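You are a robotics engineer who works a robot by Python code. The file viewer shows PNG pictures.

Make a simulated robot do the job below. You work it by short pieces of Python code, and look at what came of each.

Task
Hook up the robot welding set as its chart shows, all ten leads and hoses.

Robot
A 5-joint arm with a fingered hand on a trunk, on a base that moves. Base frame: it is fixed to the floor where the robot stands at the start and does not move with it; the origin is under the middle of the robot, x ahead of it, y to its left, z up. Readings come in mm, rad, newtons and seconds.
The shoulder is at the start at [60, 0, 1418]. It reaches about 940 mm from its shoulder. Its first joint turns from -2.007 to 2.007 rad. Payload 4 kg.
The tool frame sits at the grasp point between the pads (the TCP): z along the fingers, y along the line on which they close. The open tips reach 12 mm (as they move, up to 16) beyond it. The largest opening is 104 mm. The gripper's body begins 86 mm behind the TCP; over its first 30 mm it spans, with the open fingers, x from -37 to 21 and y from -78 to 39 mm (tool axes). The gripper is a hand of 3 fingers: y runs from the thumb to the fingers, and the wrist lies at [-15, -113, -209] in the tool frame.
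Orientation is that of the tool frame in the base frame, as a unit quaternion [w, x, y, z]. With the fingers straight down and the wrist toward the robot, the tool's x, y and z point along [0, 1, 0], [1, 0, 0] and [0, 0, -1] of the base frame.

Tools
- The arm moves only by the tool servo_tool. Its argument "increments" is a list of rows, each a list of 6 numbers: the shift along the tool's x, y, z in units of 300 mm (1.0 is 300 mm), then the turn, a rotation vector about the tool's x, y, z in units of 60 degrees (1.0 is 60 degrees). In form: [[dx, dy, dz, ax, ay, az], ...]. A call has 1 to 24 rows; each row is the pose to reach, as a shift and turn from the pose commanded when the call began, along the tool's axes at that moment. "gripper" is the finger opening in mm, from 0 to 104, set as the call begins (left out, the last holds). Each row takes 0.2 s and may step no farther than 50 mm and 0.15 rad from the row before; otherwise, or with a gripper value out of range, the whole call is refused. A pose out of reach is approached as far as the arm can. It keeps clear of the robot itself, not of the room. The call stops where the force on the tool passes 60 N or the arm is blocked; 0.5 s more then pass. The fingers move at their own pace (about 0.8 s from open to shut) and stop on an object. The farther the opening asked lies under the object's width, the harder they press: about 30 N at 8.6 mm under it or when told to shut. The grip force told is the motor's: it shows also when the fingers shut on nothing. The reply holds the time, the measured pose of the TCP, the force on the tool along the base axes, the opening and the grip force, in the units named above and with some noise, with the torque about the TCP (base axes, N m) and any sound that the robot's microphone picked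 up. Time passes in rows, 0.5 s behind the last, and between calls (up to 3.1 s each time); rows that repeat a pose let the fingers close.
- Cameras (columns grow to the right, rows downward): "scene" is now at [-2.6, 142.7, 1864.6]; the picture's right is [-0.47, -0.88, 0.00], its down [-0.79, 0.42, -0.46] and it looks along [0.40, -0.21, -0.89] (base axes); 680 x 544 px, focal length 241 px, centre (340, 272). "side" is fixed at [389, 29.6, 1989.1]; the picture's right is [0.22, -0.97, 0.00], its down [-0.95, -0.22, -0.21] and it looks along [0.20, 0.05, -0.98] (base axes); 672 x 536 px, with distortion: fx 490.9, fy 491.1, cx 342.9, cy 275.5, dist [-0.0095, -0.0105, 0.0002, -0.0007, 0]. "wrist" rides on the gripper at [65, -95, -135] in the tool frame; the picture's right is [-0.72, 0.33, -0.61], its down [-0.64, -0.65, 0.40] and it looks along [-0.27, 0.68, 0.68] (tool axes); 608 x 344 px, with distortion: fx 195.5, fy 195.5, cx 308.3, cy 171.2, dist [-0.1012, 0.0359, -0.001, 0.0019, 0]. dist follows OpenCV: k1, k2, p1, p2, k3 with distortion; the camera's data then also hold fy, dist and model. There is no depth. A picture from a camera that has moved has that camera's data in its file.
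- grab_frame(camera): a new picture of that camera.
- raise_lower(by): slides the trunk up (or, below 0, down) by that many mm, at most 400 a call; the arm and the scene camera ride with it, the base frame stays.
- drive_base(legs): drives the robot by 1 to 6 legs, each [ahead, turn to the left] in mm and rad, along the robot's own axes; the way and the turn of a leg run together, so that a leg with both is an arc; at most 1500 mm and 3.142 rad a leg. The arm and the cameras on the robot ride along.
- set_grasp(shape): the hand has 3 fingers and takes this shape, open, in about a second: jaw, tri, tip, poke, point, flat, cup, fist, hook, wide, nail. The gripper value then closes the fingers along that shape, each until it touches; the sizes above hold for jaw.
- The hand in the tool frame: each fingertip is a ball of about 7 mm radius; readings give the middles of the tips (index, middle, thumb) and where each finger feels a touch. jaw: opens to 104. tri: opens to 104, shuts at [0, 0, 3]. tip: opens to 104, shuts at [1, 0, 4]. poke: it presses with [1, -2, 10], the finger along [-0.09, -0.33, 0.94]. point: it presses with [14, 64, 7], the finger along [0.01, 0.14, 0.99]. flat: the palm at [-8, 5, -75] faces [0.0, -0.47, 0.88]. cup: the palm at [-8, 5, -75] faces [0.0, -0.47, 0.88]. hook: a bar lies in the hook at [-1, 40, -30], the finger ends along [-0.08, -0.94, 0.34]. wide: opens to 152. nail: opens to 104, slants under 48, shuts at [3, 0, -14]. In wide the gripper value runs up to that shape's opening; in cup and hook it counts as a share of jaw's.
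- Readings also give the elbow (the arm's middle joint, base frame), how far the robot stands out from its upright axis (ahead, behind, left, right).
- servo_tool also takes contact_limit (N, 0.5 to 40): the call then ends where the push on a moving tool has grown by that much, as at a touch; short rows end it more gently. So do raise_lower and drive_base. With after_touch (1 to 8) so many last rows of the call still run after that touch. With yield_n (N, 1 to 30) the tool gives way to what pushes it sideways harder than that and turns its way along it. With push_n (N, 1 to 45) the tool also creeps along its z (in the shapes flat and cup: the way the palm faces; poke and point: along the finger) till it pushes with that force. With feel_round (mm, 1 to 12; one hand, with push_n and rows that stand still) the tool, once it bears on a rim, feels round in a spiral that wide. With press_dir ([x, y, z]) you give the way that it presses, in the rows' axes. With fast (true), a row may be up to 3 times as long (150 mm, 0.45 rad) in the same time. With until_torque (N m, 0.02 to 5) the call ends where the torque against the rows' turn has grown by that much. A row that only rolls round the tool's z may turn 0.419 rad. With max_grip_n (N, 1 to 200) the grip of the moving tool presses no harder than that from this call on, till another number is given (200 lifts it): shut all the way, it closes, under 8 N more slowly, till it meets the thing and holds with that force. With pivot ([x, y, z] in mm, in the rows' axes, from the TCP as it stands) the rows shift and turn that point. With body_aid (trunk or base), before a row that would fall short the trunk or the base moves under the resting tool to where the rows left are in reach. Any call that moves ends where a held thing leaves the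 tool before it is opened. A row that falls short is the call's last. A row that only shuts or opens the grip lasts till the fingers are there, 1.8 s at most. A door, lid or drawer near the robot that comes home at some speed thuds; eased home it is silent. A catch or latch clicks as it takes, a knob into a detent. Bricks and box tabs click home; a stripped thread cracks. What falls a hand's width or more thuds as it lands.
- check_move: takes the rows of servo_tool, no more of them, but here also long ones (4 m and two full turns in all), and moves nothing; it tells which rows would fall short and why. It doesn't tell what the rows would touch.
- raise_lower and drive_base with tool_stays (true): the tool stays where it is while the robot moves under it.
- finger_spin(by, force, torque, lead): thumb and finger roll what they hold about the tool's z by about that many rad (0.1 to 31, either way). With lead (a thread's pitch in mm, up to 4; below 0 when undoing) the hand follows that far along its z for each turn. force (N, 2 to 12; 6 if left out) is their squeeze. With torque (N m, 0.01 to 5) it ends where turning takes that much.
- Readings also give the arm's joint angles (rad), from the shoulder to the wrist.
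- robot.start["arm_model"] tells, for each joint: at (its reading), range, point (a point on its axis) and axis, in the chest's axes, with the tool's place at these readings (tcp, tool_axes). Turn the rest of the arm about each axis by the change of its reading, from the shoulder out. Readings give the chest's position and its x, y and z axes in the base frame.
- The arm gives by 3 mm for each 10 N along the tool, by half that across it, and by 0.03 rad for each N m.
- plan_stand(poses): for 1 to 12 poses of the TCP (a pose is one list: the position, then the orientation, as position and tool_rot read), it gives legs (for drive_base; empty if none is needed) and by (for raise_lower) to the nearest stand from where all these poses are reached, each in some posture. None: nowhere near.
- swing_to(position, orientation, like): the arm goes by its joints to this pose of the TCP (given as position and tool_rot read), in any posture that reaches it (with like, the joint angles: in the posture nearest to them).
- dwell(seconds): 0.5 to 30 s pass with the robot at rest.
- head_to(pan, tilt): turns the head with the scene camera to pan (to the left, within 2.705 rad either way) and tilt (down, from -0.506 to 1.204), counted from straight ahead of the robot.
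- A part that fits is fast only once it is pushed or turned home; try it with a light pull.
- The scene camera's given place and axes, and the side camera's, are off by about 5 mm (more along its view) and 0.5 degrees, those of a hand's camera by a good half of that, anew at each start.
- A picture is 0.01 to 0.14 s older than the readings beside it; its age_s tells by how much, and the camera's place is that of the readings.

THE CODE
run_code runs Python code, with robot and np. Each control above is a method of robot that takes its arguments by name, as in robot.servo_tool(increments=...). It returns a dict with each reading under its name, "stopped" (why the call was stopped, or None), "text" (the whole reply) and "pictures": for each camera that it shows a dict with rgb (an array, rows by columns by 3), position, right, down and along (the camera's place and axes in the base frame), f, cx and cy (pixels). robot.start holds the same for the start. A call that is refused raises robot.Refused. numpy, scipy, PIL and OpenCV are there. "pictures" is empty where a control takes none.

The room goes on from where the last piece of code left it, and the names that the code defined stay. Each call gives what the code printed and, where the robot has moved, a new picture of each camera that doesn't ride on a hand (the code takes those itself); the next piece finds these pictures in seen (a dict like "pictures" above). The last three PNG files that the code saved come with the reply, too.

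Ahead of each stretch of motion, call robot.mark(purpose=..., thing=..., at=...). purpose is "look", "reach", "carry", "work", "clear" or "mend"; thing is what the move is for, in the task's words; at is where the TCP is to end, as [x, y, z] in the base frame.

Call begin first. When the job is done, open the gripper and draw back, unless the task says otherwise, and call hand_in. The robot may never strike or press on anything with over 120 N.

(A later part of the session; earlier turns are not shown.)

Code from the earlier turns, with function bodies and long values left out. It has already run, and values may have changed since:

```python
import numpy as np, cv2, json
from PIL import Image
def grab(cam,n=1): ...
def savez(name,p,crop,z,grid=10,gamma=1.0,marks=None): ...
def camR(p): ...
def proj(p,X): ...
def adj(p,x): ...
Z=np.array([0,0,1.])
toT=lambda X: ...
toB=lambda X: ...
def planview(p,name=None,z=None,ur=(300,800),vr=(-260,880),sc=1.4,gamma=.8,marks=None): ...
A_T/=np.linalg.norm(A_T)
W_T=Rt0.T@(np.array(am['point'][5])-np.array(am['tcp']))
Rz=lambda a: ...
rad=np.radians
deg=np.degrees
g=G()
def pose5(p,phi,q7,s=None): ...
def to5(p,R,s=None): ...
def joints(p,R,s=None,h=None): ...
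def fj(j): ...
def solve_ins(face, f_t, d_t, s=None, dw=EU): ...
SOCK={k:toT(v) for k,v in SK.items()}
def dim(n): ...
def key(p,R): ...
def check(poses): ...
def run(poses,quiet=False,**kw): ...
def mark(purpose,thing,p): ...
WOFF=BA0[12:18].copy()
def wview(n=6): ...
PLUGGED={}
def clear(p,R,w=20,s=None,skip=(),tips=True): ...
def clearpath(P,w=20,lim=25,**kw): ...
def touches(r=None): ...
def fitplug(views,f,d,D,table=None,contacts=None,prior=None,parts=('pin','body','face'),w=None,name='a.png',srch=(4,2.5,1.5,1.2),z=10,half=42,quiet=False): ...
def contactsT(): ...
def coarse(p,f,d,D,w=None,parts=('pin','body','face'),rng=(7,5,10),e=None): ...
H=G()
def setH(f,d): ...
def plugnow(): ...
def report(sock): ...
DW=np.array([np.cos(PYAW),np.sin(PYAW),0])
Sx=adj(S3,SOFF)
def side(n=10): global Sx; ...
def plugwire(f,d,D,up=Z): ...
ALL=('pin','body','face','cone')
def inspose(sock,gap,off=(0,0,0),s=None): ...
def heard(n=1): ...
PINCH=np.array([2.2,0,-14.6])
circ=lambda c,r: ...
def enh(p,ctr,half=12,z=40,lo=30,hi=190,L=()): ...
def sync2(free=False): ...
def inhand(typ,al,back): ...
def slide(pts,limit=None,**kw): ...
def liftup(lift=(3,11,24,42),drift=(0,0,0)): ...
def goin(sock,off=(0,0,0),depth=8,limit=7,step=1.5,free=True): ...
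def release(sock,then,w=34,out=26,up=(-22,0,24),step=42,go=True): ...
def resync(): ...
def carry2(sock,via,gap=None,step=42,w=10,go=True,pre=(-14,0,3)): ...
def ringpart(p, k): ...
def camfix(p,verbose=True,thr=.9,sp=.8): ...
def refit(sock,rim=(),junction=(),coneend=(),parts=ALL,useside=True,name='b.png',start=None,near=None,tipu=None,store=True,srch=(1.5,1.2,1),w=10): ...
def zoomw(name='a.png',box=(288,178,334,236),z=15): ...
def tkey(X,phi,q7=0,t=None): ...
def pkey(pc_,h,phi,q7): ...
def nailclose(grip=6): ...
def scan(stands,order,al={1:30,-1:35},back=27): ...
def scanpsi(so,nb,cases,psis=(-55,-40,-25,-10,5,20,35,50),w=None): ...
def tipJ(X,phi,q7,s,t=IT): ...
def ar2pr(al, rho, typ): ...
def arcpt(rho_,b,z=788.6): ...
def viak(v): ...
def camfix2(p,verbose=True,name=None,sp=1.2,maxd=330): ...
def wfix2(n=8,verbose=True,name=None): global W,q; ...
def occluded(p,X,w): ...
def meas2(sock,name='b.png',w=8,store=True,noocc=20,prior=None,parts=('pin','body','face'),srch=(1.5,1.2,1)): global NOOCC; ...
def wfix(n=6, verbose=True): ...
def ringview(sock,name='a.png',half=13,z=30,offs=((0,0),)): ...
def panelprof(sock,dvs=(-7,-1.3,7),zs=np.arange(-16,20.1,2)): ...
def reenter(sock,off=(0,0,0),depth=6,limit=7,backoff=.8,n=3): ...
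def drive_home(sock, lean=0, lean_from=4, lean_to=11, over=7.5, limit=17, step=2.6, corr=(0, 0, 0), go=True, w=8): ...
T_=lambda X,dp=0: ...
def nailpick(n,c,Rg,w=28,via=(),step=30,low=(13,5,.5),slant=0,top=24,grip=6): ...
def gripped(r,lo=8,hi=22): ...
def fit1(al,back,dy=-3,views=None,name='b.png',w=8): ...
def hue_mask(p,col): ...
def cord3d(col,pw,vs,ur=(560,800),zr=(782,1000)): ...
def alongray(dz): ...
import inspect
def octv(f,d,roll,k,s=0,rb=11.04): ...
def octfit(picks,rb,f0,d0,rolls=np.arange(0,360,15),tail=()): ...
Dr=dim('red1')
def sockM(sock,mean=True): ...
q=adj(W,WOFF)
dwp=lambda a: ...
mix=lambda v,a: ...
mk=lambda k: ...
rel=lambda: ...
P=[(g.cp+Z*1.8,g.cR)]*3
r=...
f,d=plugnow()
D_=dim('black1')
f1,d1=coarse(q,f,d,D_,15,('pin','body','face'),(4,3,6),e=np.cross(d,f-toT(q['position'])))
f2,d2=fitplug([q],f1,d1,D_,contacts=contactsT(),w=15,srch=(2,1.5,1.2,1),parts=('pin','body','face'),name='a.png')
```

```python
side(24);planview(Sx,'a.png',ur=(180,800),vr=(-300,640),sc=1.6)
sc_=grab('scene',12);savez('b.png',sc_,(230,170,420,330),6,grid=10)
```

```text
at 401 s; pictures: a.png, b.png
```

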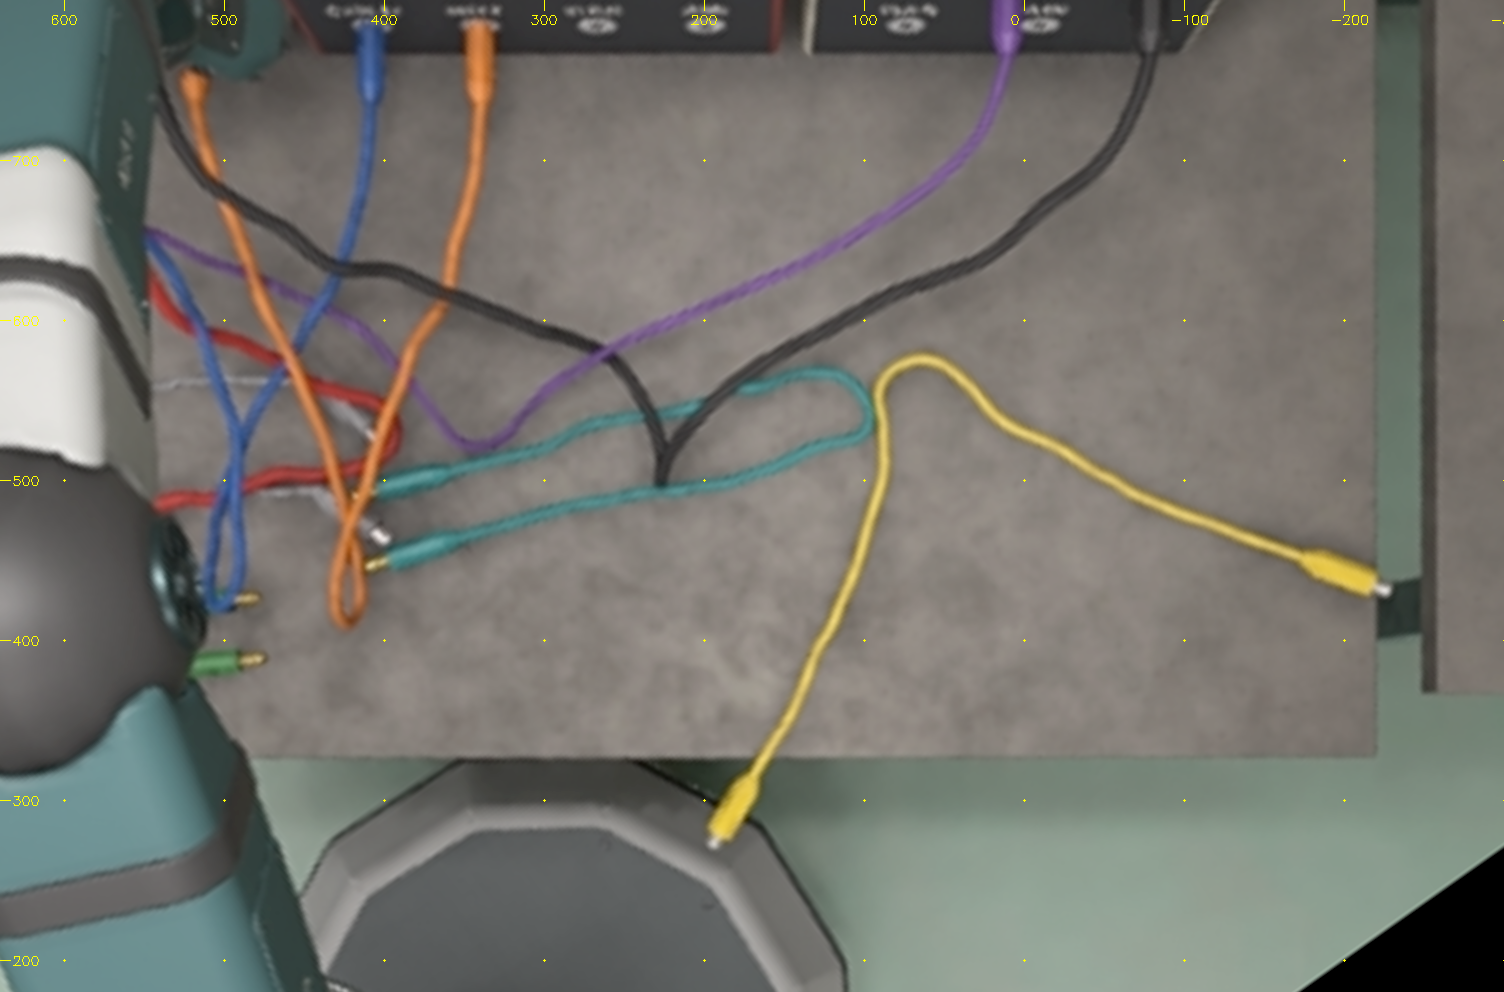

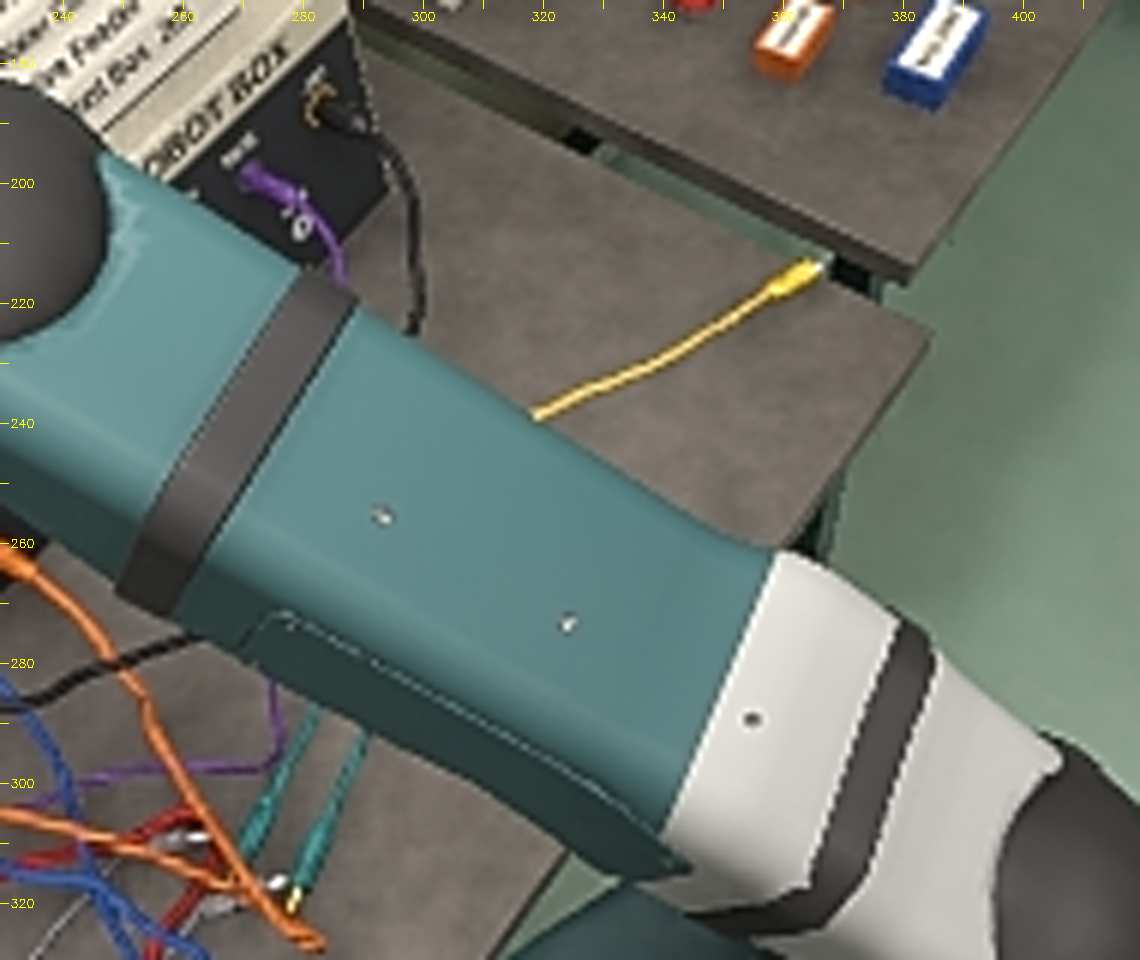

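```python
W=wview(24);q=adj(W,WOFF);q['tp']=W['tp'];g.p=W['tp'].copy();g.R=W['tR'].copy()
L=[circ(SOCK[k],15) for k in('PS_PLUS','PS_MINUS')]+[circ(SOCK['PS_MINUS'],6)]+list(plugwire(SOCK['PS_PLUS'],DW,Dr))
c_=np.array([245,210.]);im1=enh(q,c_,55,7,lo=20,hi=200);im2=enh(q,c_,55,7,lo=20,hi=200,L=L)
Image.fromarray(np.hstack([im1,im2])).save('a.png')
ringview('PS_MINUS','b.png',half=18,z=21)
```

```text
at 401 s; pictures: a.png, b.png
```

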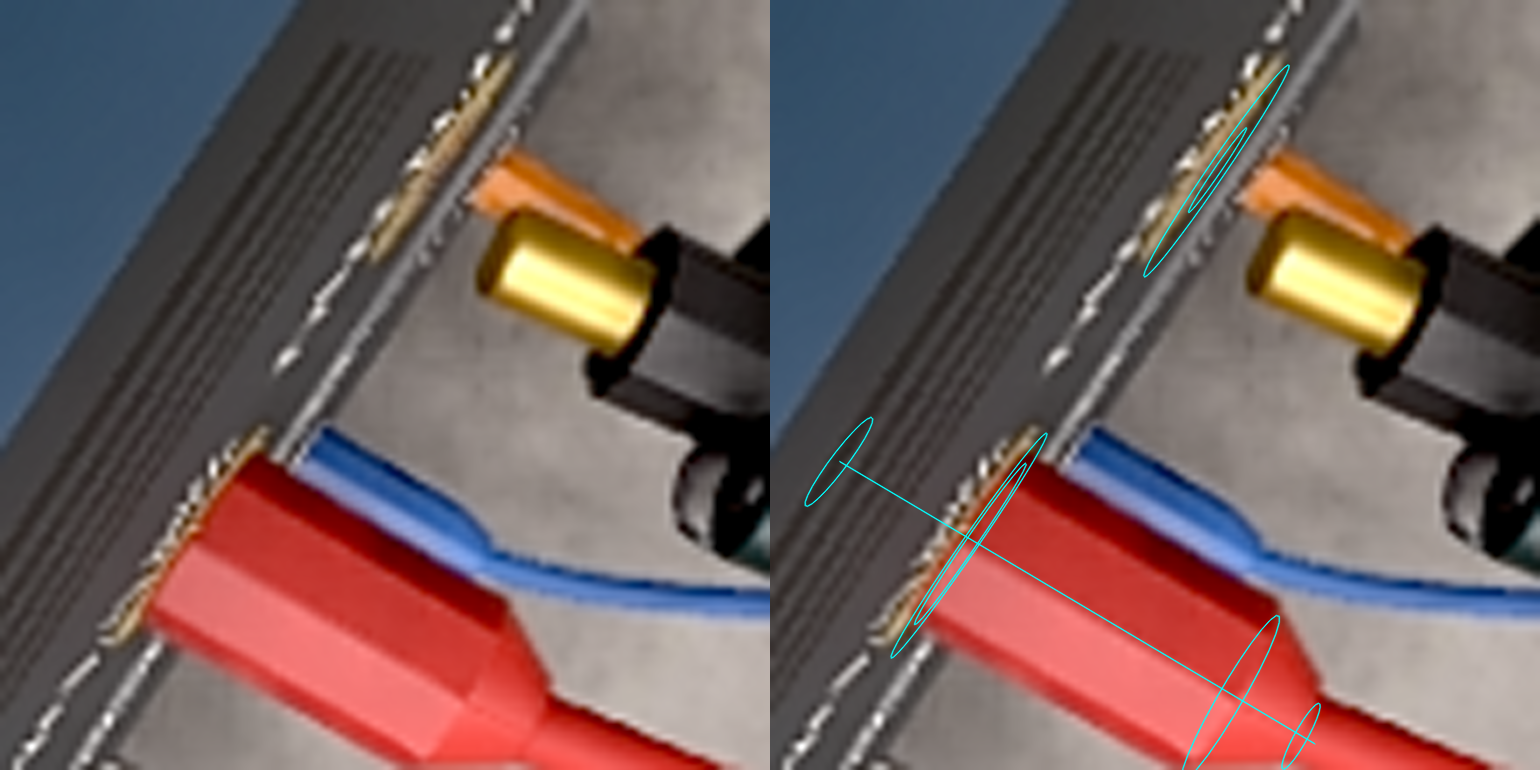

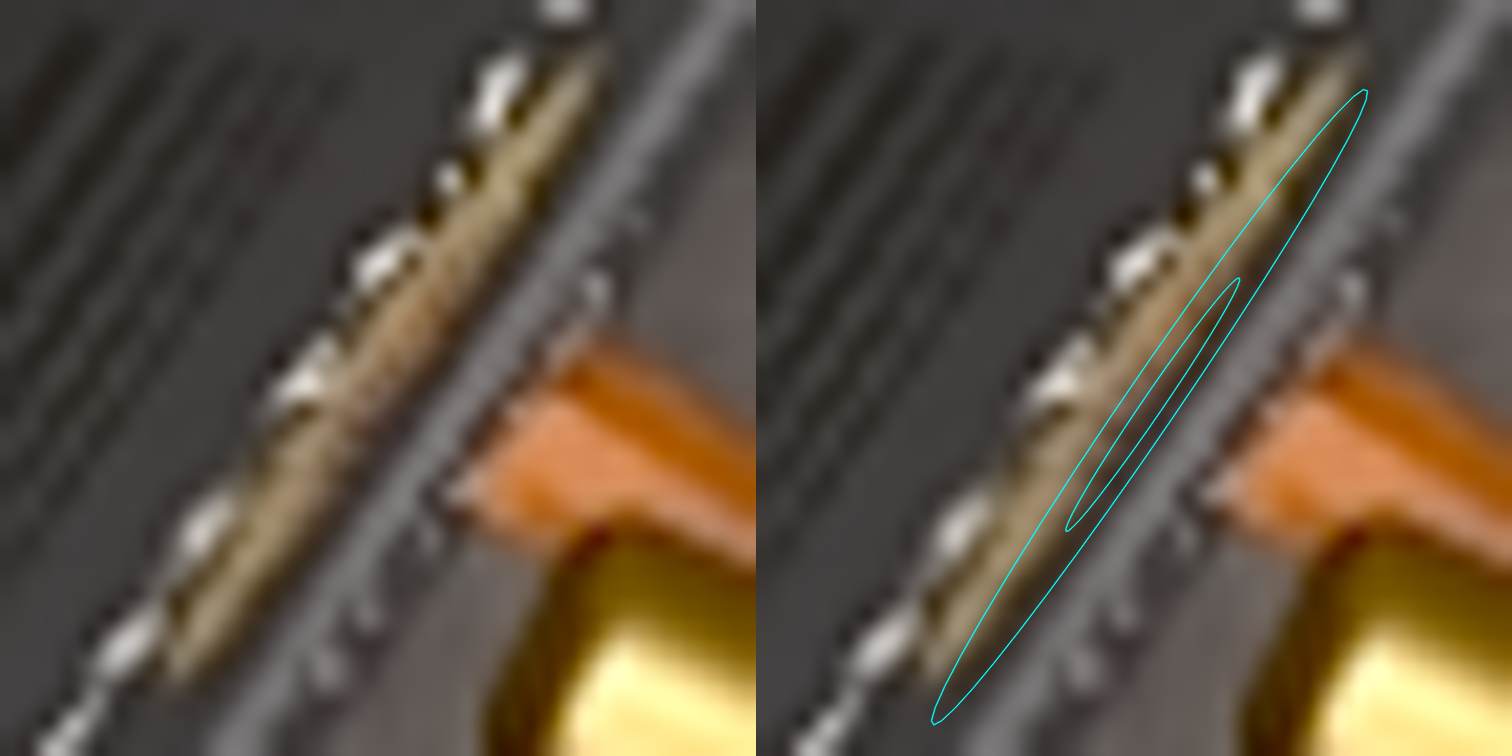

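```python
def wset(x,n=16,new=False):
    global W,q
    if new:W=wview(n)
    x=np.r_[x,0,0,0];q=adj(W,WOFF+x);dp=toT(camR(W)@x[:3]);q['tp']=W['tp']+dp;g.p=q['tp'].copy();g.R=W['tR'].copy();print('dp',dp.round(1))
wset([.6,1.5,.5])
f,d=plugnow();H.d=np.array([.97,-.22,0]);H.d/=np.linalg.norm(H.d);H.f=np.array([22,-5,2.]);f,d=plugnow()
f2,d2=fitplug([q],*coarse(q,f,d,D_,15,('pin','body','face'),(4,3,6),e=np.cross(d,f-toT(q['position']))),D_,contacts=contactsT(),w=15,srch=(2,1.5,1.2,1),parts=('pin','body','face'),name='a.png')
print((g.R.T@(f2-g.p)).round(1),(g.R.T@d2).round(3),'tip',(f2+18*d2-SOCK['PS_MINUS']).round(1))
for ks_ in (-1,-2):
    picks=[(-2,0,(284.5,187.1)),(-1,0,(286.5,188.9)),(0,0,(285.6,198.4)),(1,0,(279.5,207.5)),(2,0,(274.9,210.7)),(3,0,(273.3,206.8)),(0,None,(299.5,204.6)),(0,None,(318.1,214.3)),(1,None,(295.2,214.3)),(2,None,(288.4,216.8)),(ks_,None,(295.2,191.8)),(ks_,None,(315.6,202.1))]
    f3,d3,ro=octfit(picks,11.04,f2,d2,rolls=(45,70,95,120))
    print((g.R.T@(f3-g.p)).round(1),(g.R.T@d3).round(3),'tip',(f3+18*d3-SOCK['PS_MINUS']).round(1),'tip px',proj(q,toB(f3+18*d3)).round(1))
```

```text
dp [-1.4  0.9 -0.4]
face [737.6 494.4 981.4] heading 4.9 pitch 12.0 rb 11.1 n [48] rms 0.56 sd [0.6 0.2 1.8 0.5 3.1 0.1]
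[21.5 -5.7  3.7] [ 0.978 -0.196  0.074] tip [-12.    4.9   1.1]
cost 29.6 roll 72 sd [0.2 0.2 0.9 0.4 0.9 0.9] res [ 0.5 -2.6  1.7  1.2 -1.7 -0.9  1.3 -0.5 -0.1  0.3 -0.6  0.2 -0.4  3.1  1.1  1.1 -4.3 -3.   0.8  1.1  0.3]
[23.2 -7.6 -0. ] [ 0.97  -0.24   0.044] tip [-11.3   4.2   6.3] tip px [260.6 189.4]
cost 10.2 roll 72 sd [0.2 0.1 0.9 0.3 0.9 0.7] res [ 0.6 -1.5  1.6  2.  -1.9 -0.7  1.  -0.7 -0.4  0.2 -0.8  0.5 -1.4  1.3  0.4  0.3 -0.4 -0.3  0.   0.4  0.4]
[22.7 -6.9  1.4] [ 0.973 -0.229  0.041] tip [-11.5   4.3   4.6] tip px [260.9 189.5]
at 401 s; pictures: a.png
```

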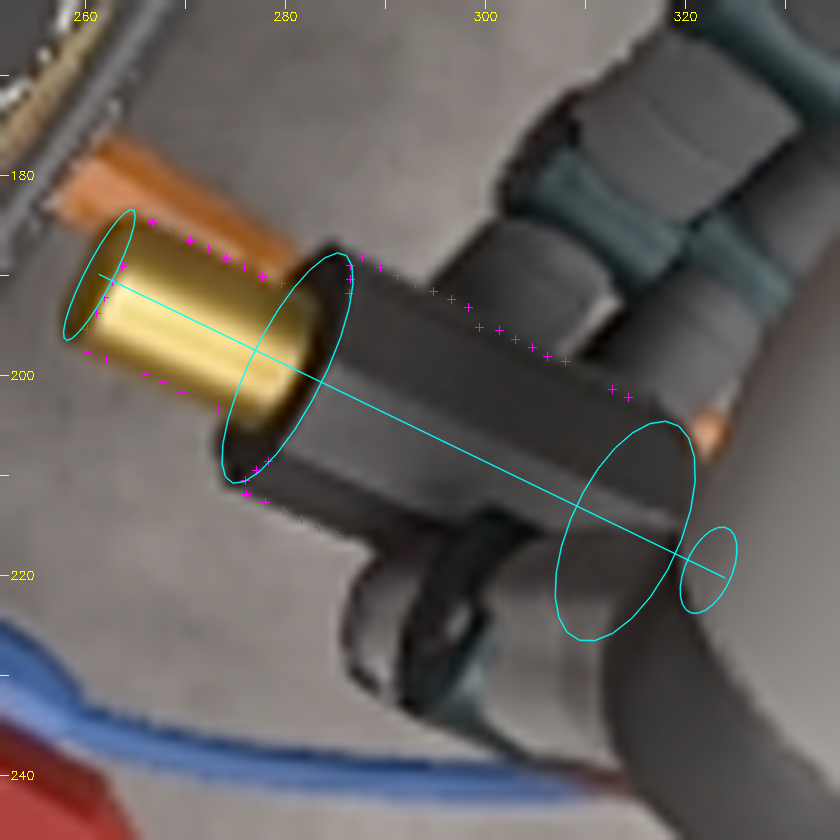

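```python
setH(f3,d3);H.tilt=3;sync2(True)
print([ (gp,clearpath([inspose('PS_MINUS',gp)],15,15)) for gp in (0,7)])
pin=18;off=np.array([0,0,-.5]);k0=key(g.cp,g.cR);k1=key(*inspose('PS_MINUS',pin+2.5,off));P=[]
for a,b in ((.15,.25),(.4,.6),(.7,.9),(1,1)):
    k=k0+(k1-k0)*np.array([a,b,b,b,b]);P.append((k[:3],pose5(k[:3],k[3],k[4])))
P+=[inspose('PS_MINUS',x,off) for x in (19,17.5,16,14,12,10,8,6.5)]
print(check(P)[:22],clearpath(P,15,15))
mark('work','black lead',inspose('PS_MINUS',0)[0]);r=run(P,contact_limit=8)
if r['stopped']:sync2()
sockM('PS_MINUS');report('PS_MINUS');print(heard(),(g.p-g.cp).round(1))
```

```text
[(0, {'PS': (-1.0, 25, 0)}), (7, {'PS': (4.1, 35, 0)})]
every row is in reach
 {'PS': (3.6, 35, 11)}
t 403.9 p [725.7 489.3 981.8] F [-2.8 -1.7 -0.1] open 17.8 grip 30.3 stop stopped in row 10: the force on the tool changed by as much as was asked; the commanded pose now lies on the row's line, as far along as the tool got ['stops so far: 1'] touch [[4.2, 9.5, 3.4], [-11.8, 12.3, 3.8], [-1.1, -12.1, 1.8]]
F [-2.8 -1.7 -0.1] M at socket [ 0.004 -0.071  0.165] [[5.3, 13.0, 3.9], [-12.9, 16.4, 3.8], [-2.2, -16.2, 1.7]]
tip-socket [ 0.2 -0.1  0.3] face gap 17.8 yaw 0.2 pitch 2.8
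[] [-1.4 -0.3  0.6]
at 404 s; pictures: scene, side
```

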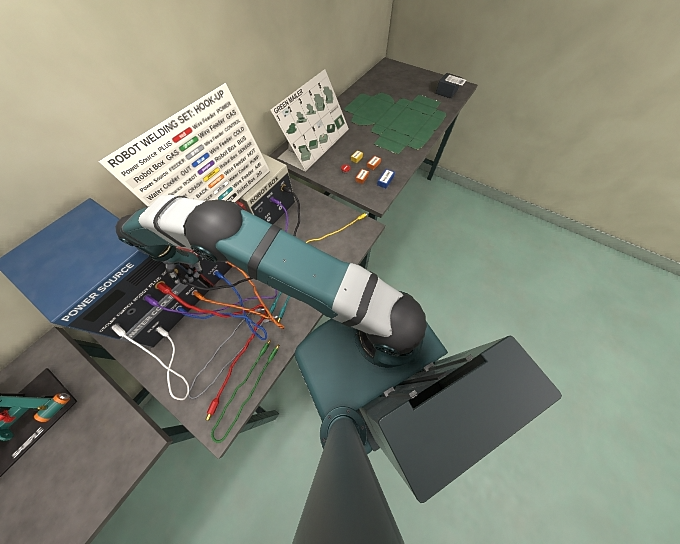

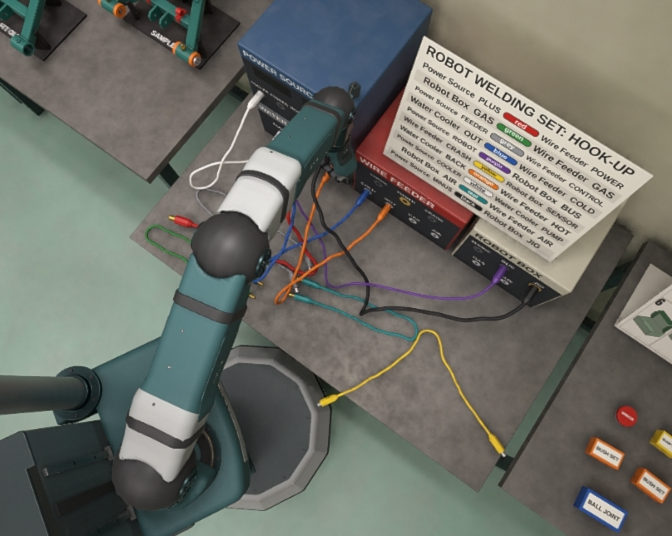

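```python
print(g.off.round(1),(g.cp+g.cR@(H.f+18*H.d)-SOCK['PS_MINUS']).round(1))
face0=g.cp+g.cR@H.f;d0=g.cR@H.d;u0=(SOCK['PS_MINUS']-face0)@DW
pts=[(-2,-.3,.2),(-2.2,-1.3,.9)]+[(x,-1.3,.9) for x in (-.8,.6,2,4,6,8,u0-6.5)]
r=slide(pts,limit=6)
if r['stopped']:sync2()
sockM('PS_MINUS');report('PS_MINUS');print((g.p-g.cp).round(1))
```

```text
[-1.   1.3  0.5] [ 1.6  0.1 -0.2]
t 405.5 p [727.3 488.  981.8] F [-3.  -0.5 -0.6] open 17.8 grip 29.4 stop stopped in row 5: the force on the tool changed by as much as was asked; the commanded pose now lies on the row's line, as far along as the tool got ['stops so far: 1'] touch [[3.9, 9.0, 2.7], [-11.5, 11.9, 2.9], [-0.6, -12.1, 2.5]]
  mean F [-3.  -0.5 -0.6] [0.01, -0.04, 0.08] [[5.3, 13.0, 3.9], [-12.9, 16.4, 3.8], [-2.2, -16.2, 1.7]] []
F [-3.  -0.5 -0.6] M at socket [ 0.025 -0.054  0.093] [[5.3, 13.0, 3.9], [-12.9, 16.4, 3.8], [-2.2, -16.2, 1.7]]
tip-socket [ 1.7 -1.4  0.3] face gap 16.2 yaw 0.3 pitch 2.9
[ 1.6 -0.3 -0.2]
at 406 s; pictures: scene, side
```

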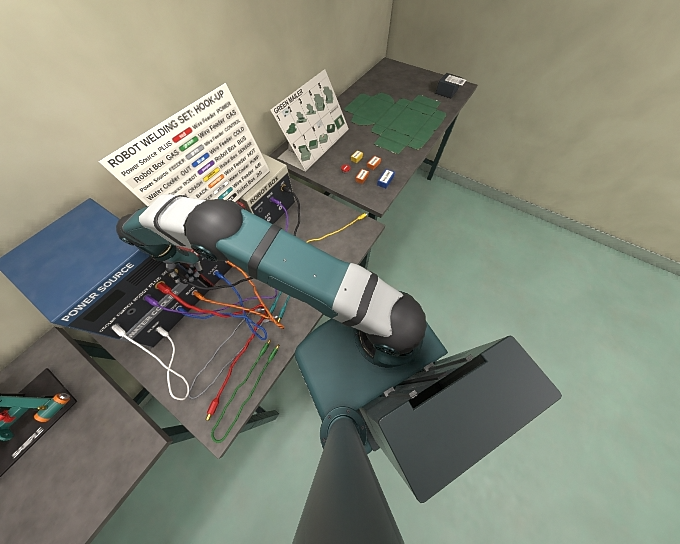

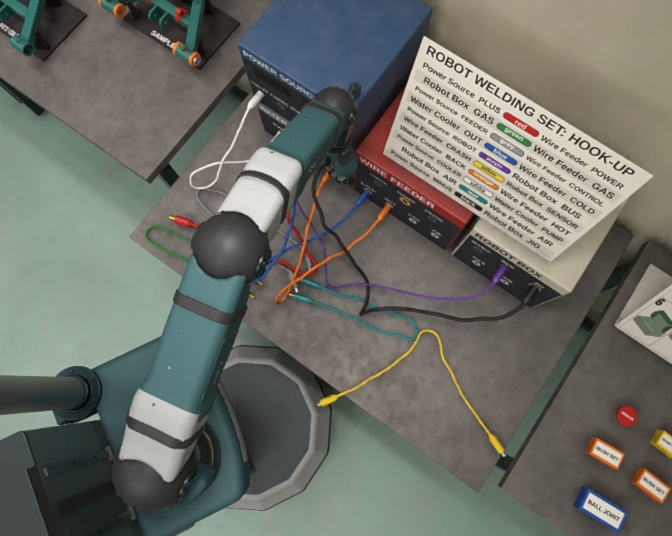

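```python
pd=[float(x) for x in g.cR.T@DW];p_before=g.p.copy()
mark('work','black lead',inspose('PS_MINUS',8)[0])
r=run([(g.cp,g.cR)]*2,push_n=9,feel_round=4,press_dir=pd);sync2()
print(r['text'].split('\n')[-3:]);sockM('PS_MINUS');report('PS_MINUS');print((g.p-p_before).round(1),(g.p-g.cp).round(1))
```

```text
t 413.0 p [738.7 488.2 983.1] F [-4.9  0.7  0. ] open 17.1 grip 29.7 stop stopped in row 2: it sank and bears again, or is held from two sides; the commanded pose is now the measured one ['mean force: [-3.7, 0.78, -1.09]', 'the tool went since the first touch: [11.3, -3.9, 2.5]', 'stops so far: 1'] touch [[4.6, 8.7, 3.5], [-11.7, 12.6, 2.6], [-1.2, -12.3, 1.9]]
['head pan, tilt: [-0.489, 1.098]', 'stops so far: 1', 'stopped in row 2: it sank and bears again, or is held from two sides; the commanded pose is now the measured one']
F [-3.7 -0.7 -1.1] M at socket [ 0.001 -0.11   0.133] [[5.3, 13.0, 3.9], [-12.5, 16.6, 3.1], [-2.2, -16.2, 1.7]]
tip-socket [13.1 -0.8  2.2] face gap 4.9 yaw 0.7 pitch 3.6
[11.4  0.2  1.3] [ 0.1 -0.8 -0.8]
at 413 s; pictures: scene, side
```

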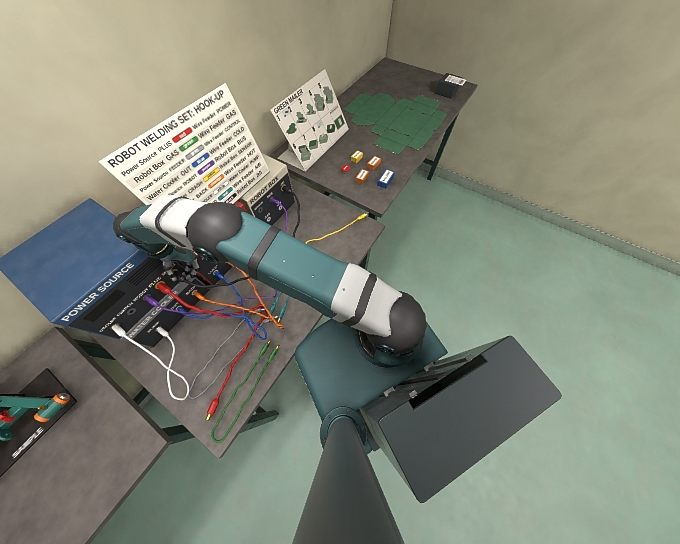

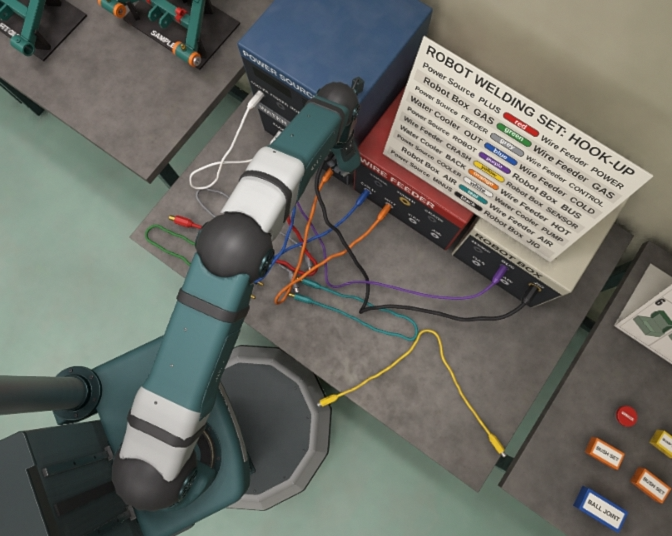

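```python
t_=(np.array([-2.,-1,2])-H.f)@H.d;pc=H.f+t_*H.d+[0,0,1];back=-t_;print(pc,back)
pw0=g.cp+g.cR@pc;d_in=g.cR.T@DW;d_end=np.array([np.cos(rad(14)),-.02,np.sin(rad(14))]);d_end/=np.linalg.norm(d_end);print(d_in.round(3))
P=[]
for a in (.1,.4,.7,.92,1,1):
    d_t=d_in*(1-a)+d_end*a;d_t/=np.linalg.norm(d_t);P.append(solve_ins(pw0-DW*.7+Z*1.*a,pc,d_t,None,DW))
print(check(P)[:22],clearpath(P,15,20),clearpath([(P[-1][0]+DW*10,P[-1][1])],15,20))
mark('work','black lead',P[-1][0]);r=run(P,gripper=0,max_grip_n=8);sockM('PS_MINUS')
wset([.6,1.5,.5],new=True);savez('a.png',q,(250,168,325,228),14,grid=5,gamma=.5)
```

```text
[-1.947 -1.07   1.351] 25.305819455110846
[ 0.979 -0.185  0.082]
every row is in reach
 {'PS': (6.8, 24, 0), 'WF': (19.4, 4, 4)} {'PS': (5.0, 2, 0), 'WF': (9.4, 4, 0)}
t 414.6 p [735.8 487.8 985.1] F [-3.1 -1.6 -2.1] open 18.3 grip 8.1 stop None ['stops so far: 1'] touch [[7.0, 9.4, 4.2], [-11.1, 10.7, 3.1], [2.0, -11.3, 3.4]]
   off [-2.  -1.3 -0.2] [-0.05  0.48 -0.  ]
F [-3.1 -1.6 -2.1] M at socket [-0.033  0.02   0.04 ] [[7.2, 13.3, 4.1], [-11.6, 16.2, 2.5], [1.9, -17.6, 3.1]]
dp [-1.3  1.  -0.4]
at 415 s; pictures: scene, side, a.png
```

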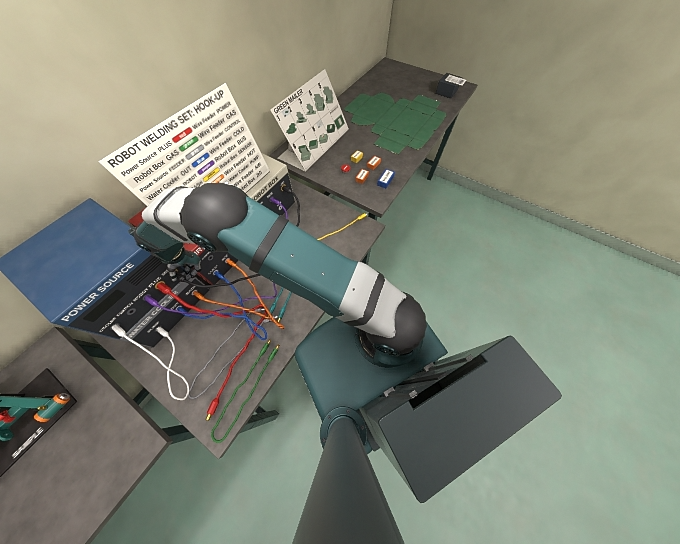

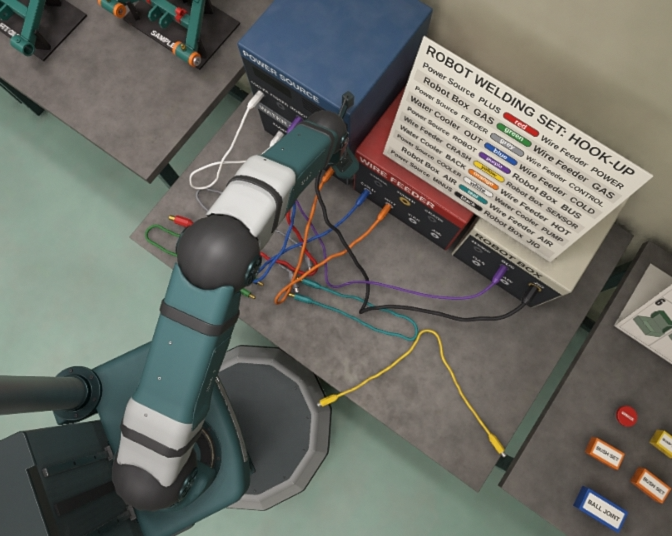

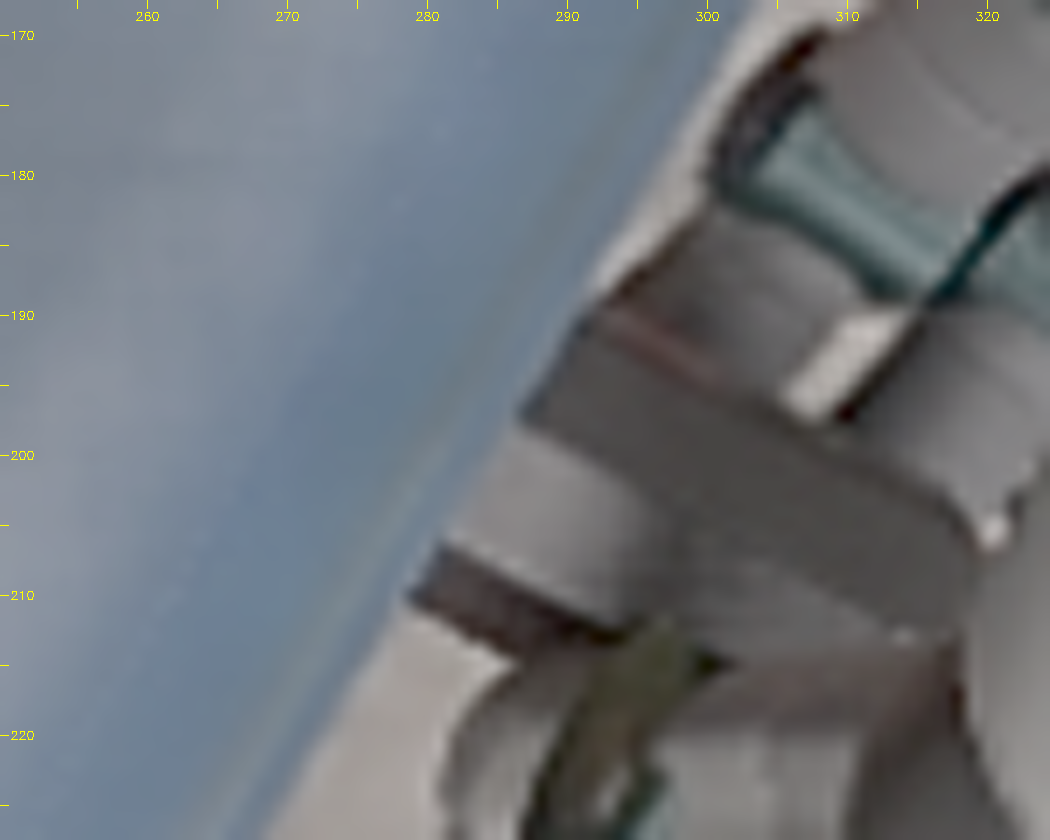

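```python
g.p=W['tp'].copy()
pit,yw=5.5,2.
dwp=lambda a,y=0:Rz(rad(y))@(DW*np.cos(rad(a))+Z*np.sin(rad(a)))
H.d=g.cR.T@dwp(pit,yw);H.f=pc+25.3*H.d;piv=H.f+12*H.d;pw0=g.cp+g.cR@piv
P=[solve_ins(pw0+DW*x,piv,H.d,None,dwp(pit*a,yw*a)) for x,a in ((0,.9),(0,.5),(.5,.1),(2,0),(4.5,0),(7,0),(9.5,0),(12,0),(14,0),(15.5,0))]
print(check(P)[:22],clearpath(P[:-2],15,20))
mark('work','black lead',P[-1][0]);r=run(P,gripper=0,max_grip_n=200,contact_limit=17)
if r['stopped']:sync2()
sockM('PS_MINUS');print(heard(),clear(g.p,g.R,15)['PS']);report('PS_MINUS')
```

```text
every row is in reach
 {'PS': (3.0, 24, 7), 'WF': (10.3, 4, 7)}
t 416.9 p [747.  489.3 987.2] F [-16.6  -3.5  -5.3] open 15.6 grip 30.1 stop None ['heard: snap', 'stops so far: 1'] touch [[7.5, 9.8, 4.0], [-10.3, 13.1, 2.8], [-3.3, -9.5, 2.0]]
   off [-6.1 -1.  -1.5] [-0.13  0.94 -0.15]
F [-16.6  -3.5  -5.3] M at socket [ 0.032 -0.034 -0.038] [[7.6, 13.7, 4.6], [-11.3, 18.1, 2.7], [-4.3, -15.1, 1.3]]
['heard: snap'] (np.float64(4.443614128427271), np.int64(24))
tip-socket [21.6  0.3  1.9] face gap -3.6 yaw -0.2 pitch -0.9
at 417 s; pictures: scene, side
```

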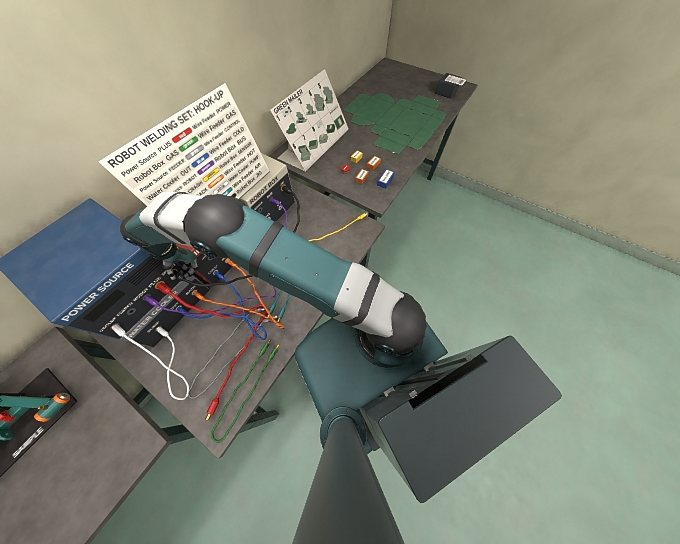

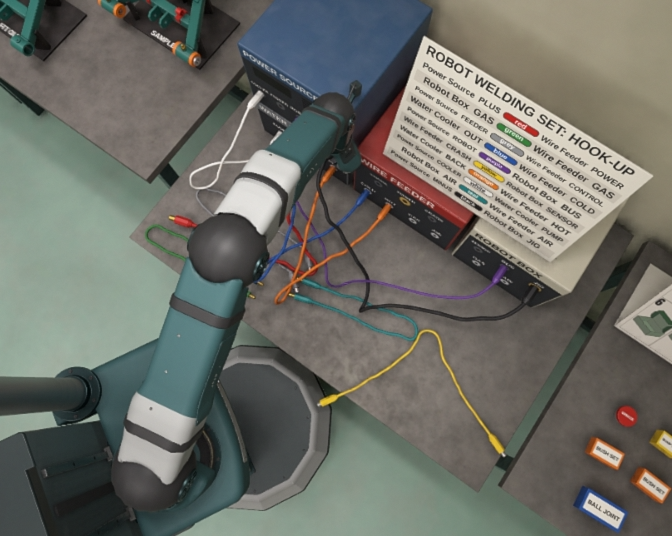

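```python
PLUGGED['PS_MINUS']='black1';SHAPE='nail'
cs_=[(1,25,30),(1,35,30),(1,48,30),(-1,30,30),(-1,40,30),(-1,52,30)]
scanpsi('WF_AIR',['WF_CRASH'],cs_)
scanpsi('WF_GAS',['WF_CRASH','WF_HOT'],cs_)
scanpsi('WF_GAS',['WF_CRASH','WF_HOT','WF_AIR'],cs_)
scanpsi('WF_AIR',['WF_CRASH','WF_GAS'],cs_)
scanpsi('RB_GAS',['RB_SENSOR','RB_BUS'],cs_)
scanpsi('RB_AIR',['RB_JIG','RB_BUS'],cs_)
SHAPE='jaw'
```

```text
WF_AIR with ['WF_CRASH']  psi (-55, -40, -25, -10, 5, 20, 35, 50)
  +1 a25 b30  -1C/ 3   -7C/ 3   -4C/ 4   -1C/ 4    4C/ 4   10C/ 3   19C/ 3   30C/ 2 
  +1 a35 b30  14C/22    5C/22    3C/22    5C/22   10C/22   18C/22   27C/17   37C/ 4!
  +1 a48 b30    -      26C/22   14C/22   14C/22   19C/22   27C/16   36C/ 5!    -    
  -1 a30 b30  10C/ 7!   2C/18   -3C/18   -7C/18   -7C/18   -8C/18   -8C/18   -6C/18 
  -1 a40 b30  33C/-5   11C/ 9   10C/19    5C/21    4C/21    7C/21    7C/21    6C/21 
  -1 a52 b30    -      25C/ 1!  19C/ 9   20C/18   18C/21   23C/21   22C/21     -    
WF_GAS with ['WF_CRASH', 'WF_HOT']  psi (-55, -40, -25, -10, 5, 20, 35, 50)
  +1 a25 b30   7C/ 3    3C/ 3    2C/ 4    2C/ 4    0C/ 4    1C/ 3   -4C/ 3   -2C/ 3 
  +1 a35 b30   8H/22   16C/22   16C/22   16C/22   15C/22    9C/22    7C/17   13C/ 4!
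  +1 a48 b30    -      21H/22   28H/22   34C/22   26C/22   19C/16   18C/ 5!    -    
  -1 a30 b30 -10H/ 7! -13H/18   -6H/18    2H/18    6H/18    7H/18    6C/18   -7C/18 
  -1 a40 b30   6H/-5    2H/ 9   -2H/19    2H/21    7H/21   10H/21   11C/21    3C/21 
  -1 a52 b30    -      18H/ 1!  14H/ 9    9H/18   10H/21   15H/21   15H/21     -    
WF_GAS with ['WF_CRASH', 'WF_HOT', 'WF_AIR']  psi (-55, -40, -25, -10, 5, 20, 35, 50)
  +1 a25 b30   7C/ 3    3C/ 3    0A/ 4   -3A/ 4   -6A/ 4   -7A/ 3   -9A/ 3   -8A/ 3 
  +1 a35 b30   8H/22    9A/22    1A/22   -1A/22   -1A/22   -1A/22    1A/17    7A/ 4!
  +1 a48 b30    -      16A/22    4A/22    6A/22   10A/22   14A/16   18C/ 5!    -    
  -1 a30 b30 -10H/ 7! -13H/18   -6H/18    2H/18    6H/18    7H/18    6C/18   -7C/18 
  -1 a40 b30   6H/-5    2H/ 9   -2H/19    2H/21    7H/21   10H/21   11C/21    3C/21 
  -1 a52 b30    -      18H/ 1!  14H/ 9    9H/18   10H/21   15H/21   15H/21     -    
WF_AIR with ['WF_CRASH', 'WF_GAS']  psi (-55, -40, -25, -10, 5, 20, 35, 50)
  +1 a25 b30  -1C/ 3   -7C/ 3   -4C/ 4   -1C/ 4    4C/ 4   10C/ 3   19C/ 3   30C/ 2 
  +1 a35 b30   5G/22    5C/22    3C/22    5C/22   10C/22   18C/22   27C/17   37C/ 4!
  +1 a48 b30    -      16G/22   14C/22   14C/22   19C/22   27C/16   36C/ 5!    -    
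  -1 a30 b30 -10G/ 7! -13G/18   -6G/18   -7C/18   -7C/18   -8C/18   -8C/18   -6C/18 
  -1 a40 b30   7G/-5    1G/ 9   -3G/19   -2G/21    4C/21    6G/21    7C/21    6C/21 
  -1 a52 b30    -      17G/ 1!  12G/ 9    5G/18    6G/21   11G/21   11G/21     -    
RB_GAS with ['RB_SENSOR', 'RB_BUS']  psi (-55, -40, -25, -10, 5, 20, 35, 50)
  +1 a25 b30  -1S/ 3   -8S/ 3   -6S/ 4   -4S/ 4    0S/ 4    2B/ 3    1B/ 3   -1B/ 2 
  +1 a35 b30  12S/22    6S/22    2S/22    3S/22    7S/22   14S/22   10B/17   13B/ 4!
  +1 a48 b30    -      28S/22   14S/22   12S/22   17S/22   24S/16   21B/ 5!    -    
  -1 a30 b30  12S/ 7!   1S/18    0S/18   -5S/18   -7S/18   -8S/18   -8S/18   -7S/18 
  -1 a40 b30  33S/-5   12S/10    9S/19    6S/21    4S/21    6S/21    6S/21    1B/21 
  -1 a52 b30    -      25S/ 1!  18S/ 9   20S/18   18S/21   21S/21   22S/21     -    
RB_AIR with ['RB_JIG', 'RB_BUS']  psi (-55, -40, -25, -10, 5, 20, 35, 50)
  +1 a25 b30  -1B/ 3   -5B/ 3   -2B/ 4    2J/ 4    1J/ 4    0J/ 3   -1J/ 2   -4J/ 2 
  +1 a35 b30  14B/21    5B/21    4B/21    7B/21   14B/21   12J/21    7J/17   11J/ 4!
  +1 a48 b30    -      25B/21   14B/21   16B/21   22B/21   23J/16   18J/ 5!    -    
  -1 a30 b30   9B/ 7!   3B/17   -6B/17   -9B/17   -8B/17   -7B/17   -7B/17   -6J/17 
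  -1 a40 b30  32B/-5   11B/10    8B/19    3B/21    4B/21    8B/21    8B/21   -2J/21 
  -1 a52 b30    -      25B/ 1!  20B/ 9   19B/18   19B/21   24B/21   20J/21     -
at 417 s; pictures: none, as the robot has not moved
```

```python
for j_ in robot.start['arm_model']['joints'] if 'joints' in robot.start['arm_model'] else []:print(j_['range'])
side(32);print(toT(Sx['position']).round(0))
Dy=dim('yellow1');c_=proj(Sx,toB([295,182,770.])).ravel();savez('a.png',Sx,(c_[0]-25,c_[1]-22,c_[0]+30,c_[1]+18),20,grid=5,gamma=.9)
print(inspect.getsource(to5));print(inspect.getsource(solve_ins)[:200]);print(A_T,W_T,PINCH,g.s)
```

```text
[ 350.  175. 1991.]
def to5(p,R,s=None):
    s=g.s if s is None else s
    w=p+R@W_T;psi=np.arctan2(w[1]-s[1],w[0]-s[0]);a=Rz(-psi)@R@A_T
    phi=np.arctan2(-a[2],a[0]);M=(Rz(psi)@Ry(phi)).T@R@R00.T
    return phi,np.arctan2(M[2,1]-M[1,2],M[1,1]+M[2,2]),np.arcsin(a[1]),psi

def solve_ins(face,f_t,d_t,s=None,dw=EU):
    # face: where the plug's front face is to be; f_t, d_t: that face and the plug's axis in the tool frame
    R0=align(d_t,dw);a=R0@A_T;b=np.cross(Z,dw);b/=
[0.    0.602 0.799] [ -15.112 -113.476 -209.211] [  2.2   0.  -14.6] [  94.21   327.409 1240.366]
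at 417 s; pictures: a.png
```

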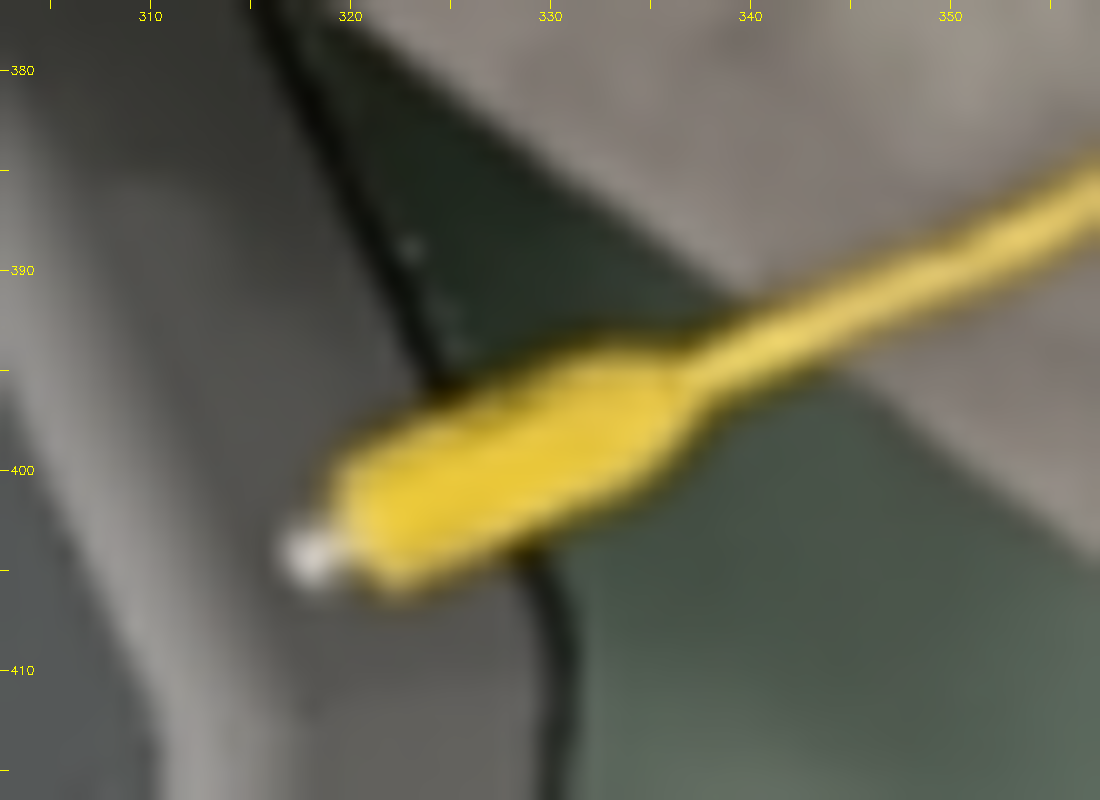

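```python
hd=rad(146);d=np.array([np.cos(hd)*np.cos(.3),np.sin(hd)*np.cos(.3),-np.sin(.3)]);f=np.array([277,189,768.])
edgez=lambda ff,dd:[((ff-dd*48)[2]-781.5)/1.]
f,d=fitplug([Sx],f,d,Dy,srch=(2,1.5,1.2,1),parts=ALL,name='a.png',prior=edgez);fy,dy_=f,d
SHAPE='nail'
for typ,al in ((-1,40),(1,28)):
    f_t,d_t=inhand(typ,al,26);p_,R_=solve_ins(f,f_t,d_t,None,d);print(typ,p_.round(1),fj(joints(p_,R_)),clearpath([(p_,R_)],34,40),'cam',(p_+R_@[65,-95,-135]).round(0))
    print(check([(p_+Z*50,R_),(p_,R_)])[:300])
    H_=(H.f,H.d,H.n);H.f,H.d,H.n=f_t,d_t,'yellow1';H.tilt=0
    for so in ('RB_SENSOR','WF_CRASH'):
        p1,R1=inspose(so,0);print('  ',so,fj(joints(p1,R1)),clearpath([(p1,R1)],10,30))
    H.f,H.d,H.n=H_
SHAPE='jaw'
print(robot.start['arm_model'])
```

```text
face [280.1 190.4 761.5] heading 148.8 pitch -24.6 rb 8.5 n [50] rms 0.37 sd [0.3 0.3 2.1 0.8 2.4 0.2]
-1 [297.5 186.4 760.3] D375 r282 radial-43 j1 -15 j2 1.14 j4 2.22 j6 -0.12 roll50 pitch96 {'table': (12.7, 6, 0)} cam [375. 164. 918.]
would fall short: row 1 (row 1: the arm can't take that pose from this posture; short by 348.0 mm and 0.175 rad; another posture of the arm reaches the last pose; with body_aid the robot looks for a place from which the rows are in reach)
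fingertips at the last pose, as now bent (base frame): [[349.
   RB_SENSOR D577 r559 radial-17 j1 12 j2 1.10 j4 1.41 j6 0.06 roll-137 pitch58 {'WF': (23.6, 11, 0), 'RB': (17.8, 15, 0)}
   WF_CRASH D555 r538 radial-6 j1 22 j2 1.04 j4 1.52 j6 0.04 roll-124 pitch59 {'WF': (17.8, 15, 0)}
1 [296.8 171.5 759.5] D363 r269 radial-31 j1 -2 j2 1.14 j4 2.26 j6 -0.31 roll-72 pitch87 {'table': (-9.0, 4, 0)} cam [252. 228. 922.]
every row is in reach
fingertips at the last pose, as now bent (base frame): [[346.0, 55.0, 747.0], [355.0, 38.0, 747.0], [329.0, 37.0, 766.0]]
   RB_SENSOR D597 r583 radial-22 j1 7 j2 1.12 j4 1.31 j6 0.30 roll84 pitch66 {'WF': (28.7, 18, 0), 'RB': (18.1, 18, 0), 'RB_BUS': (2.5, 5, 0)}
   WF_CRASH D566 r551 radial-11 j1 17 j2 1.05 j4 1.47 j6 0.23 roll95 pitch67 {'WF': (18.1, 18, 0)}
{'at': [-0.63844, 1.68494, 0.0, 2.32809, 0.0, -2.0101, 0.05533], 'range': [[-1.95477, 1.95477], [-0.31416, 2.70526], [0.0, 0.0], [0.03491, 2.56563], [0.0, 0.0], [-2.00713, 2.00713], [-3.00197, 3.00197]], 'point': [[60.0, -0.2, -99.9], [60.0, -0.2, 0.1], [141.2, 60.1, -11.5], [327.3, 198.2, -75.7], [276.9, 160.8, -177.4], [128.7, 50.8, -332.6], [179.7, 88.7, -361.9]], 'axis': [[0.0, 0.0002, -1.0], [-0.596, 0.803, 0.0001], [0.0, 0.0, 0.0], [-0.596, 0.803, 0.0001], [0.0, 0.0, 0.0], [-0.596, 0.803, 0.0001], [0.7291, 0.5413, -0.4188]], 'slides': [False, False, False, False, False, False, False], 'tcp': [278.6, 183.3, -462.4], 'tool_axes': [[-0.5765, 0.8155, 0.0503], [0.7333, 0.4893, 0.4721], [0.3604, 0.309, -0.8801]]}
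at 417 s; pictures: scene, side, a.png
```

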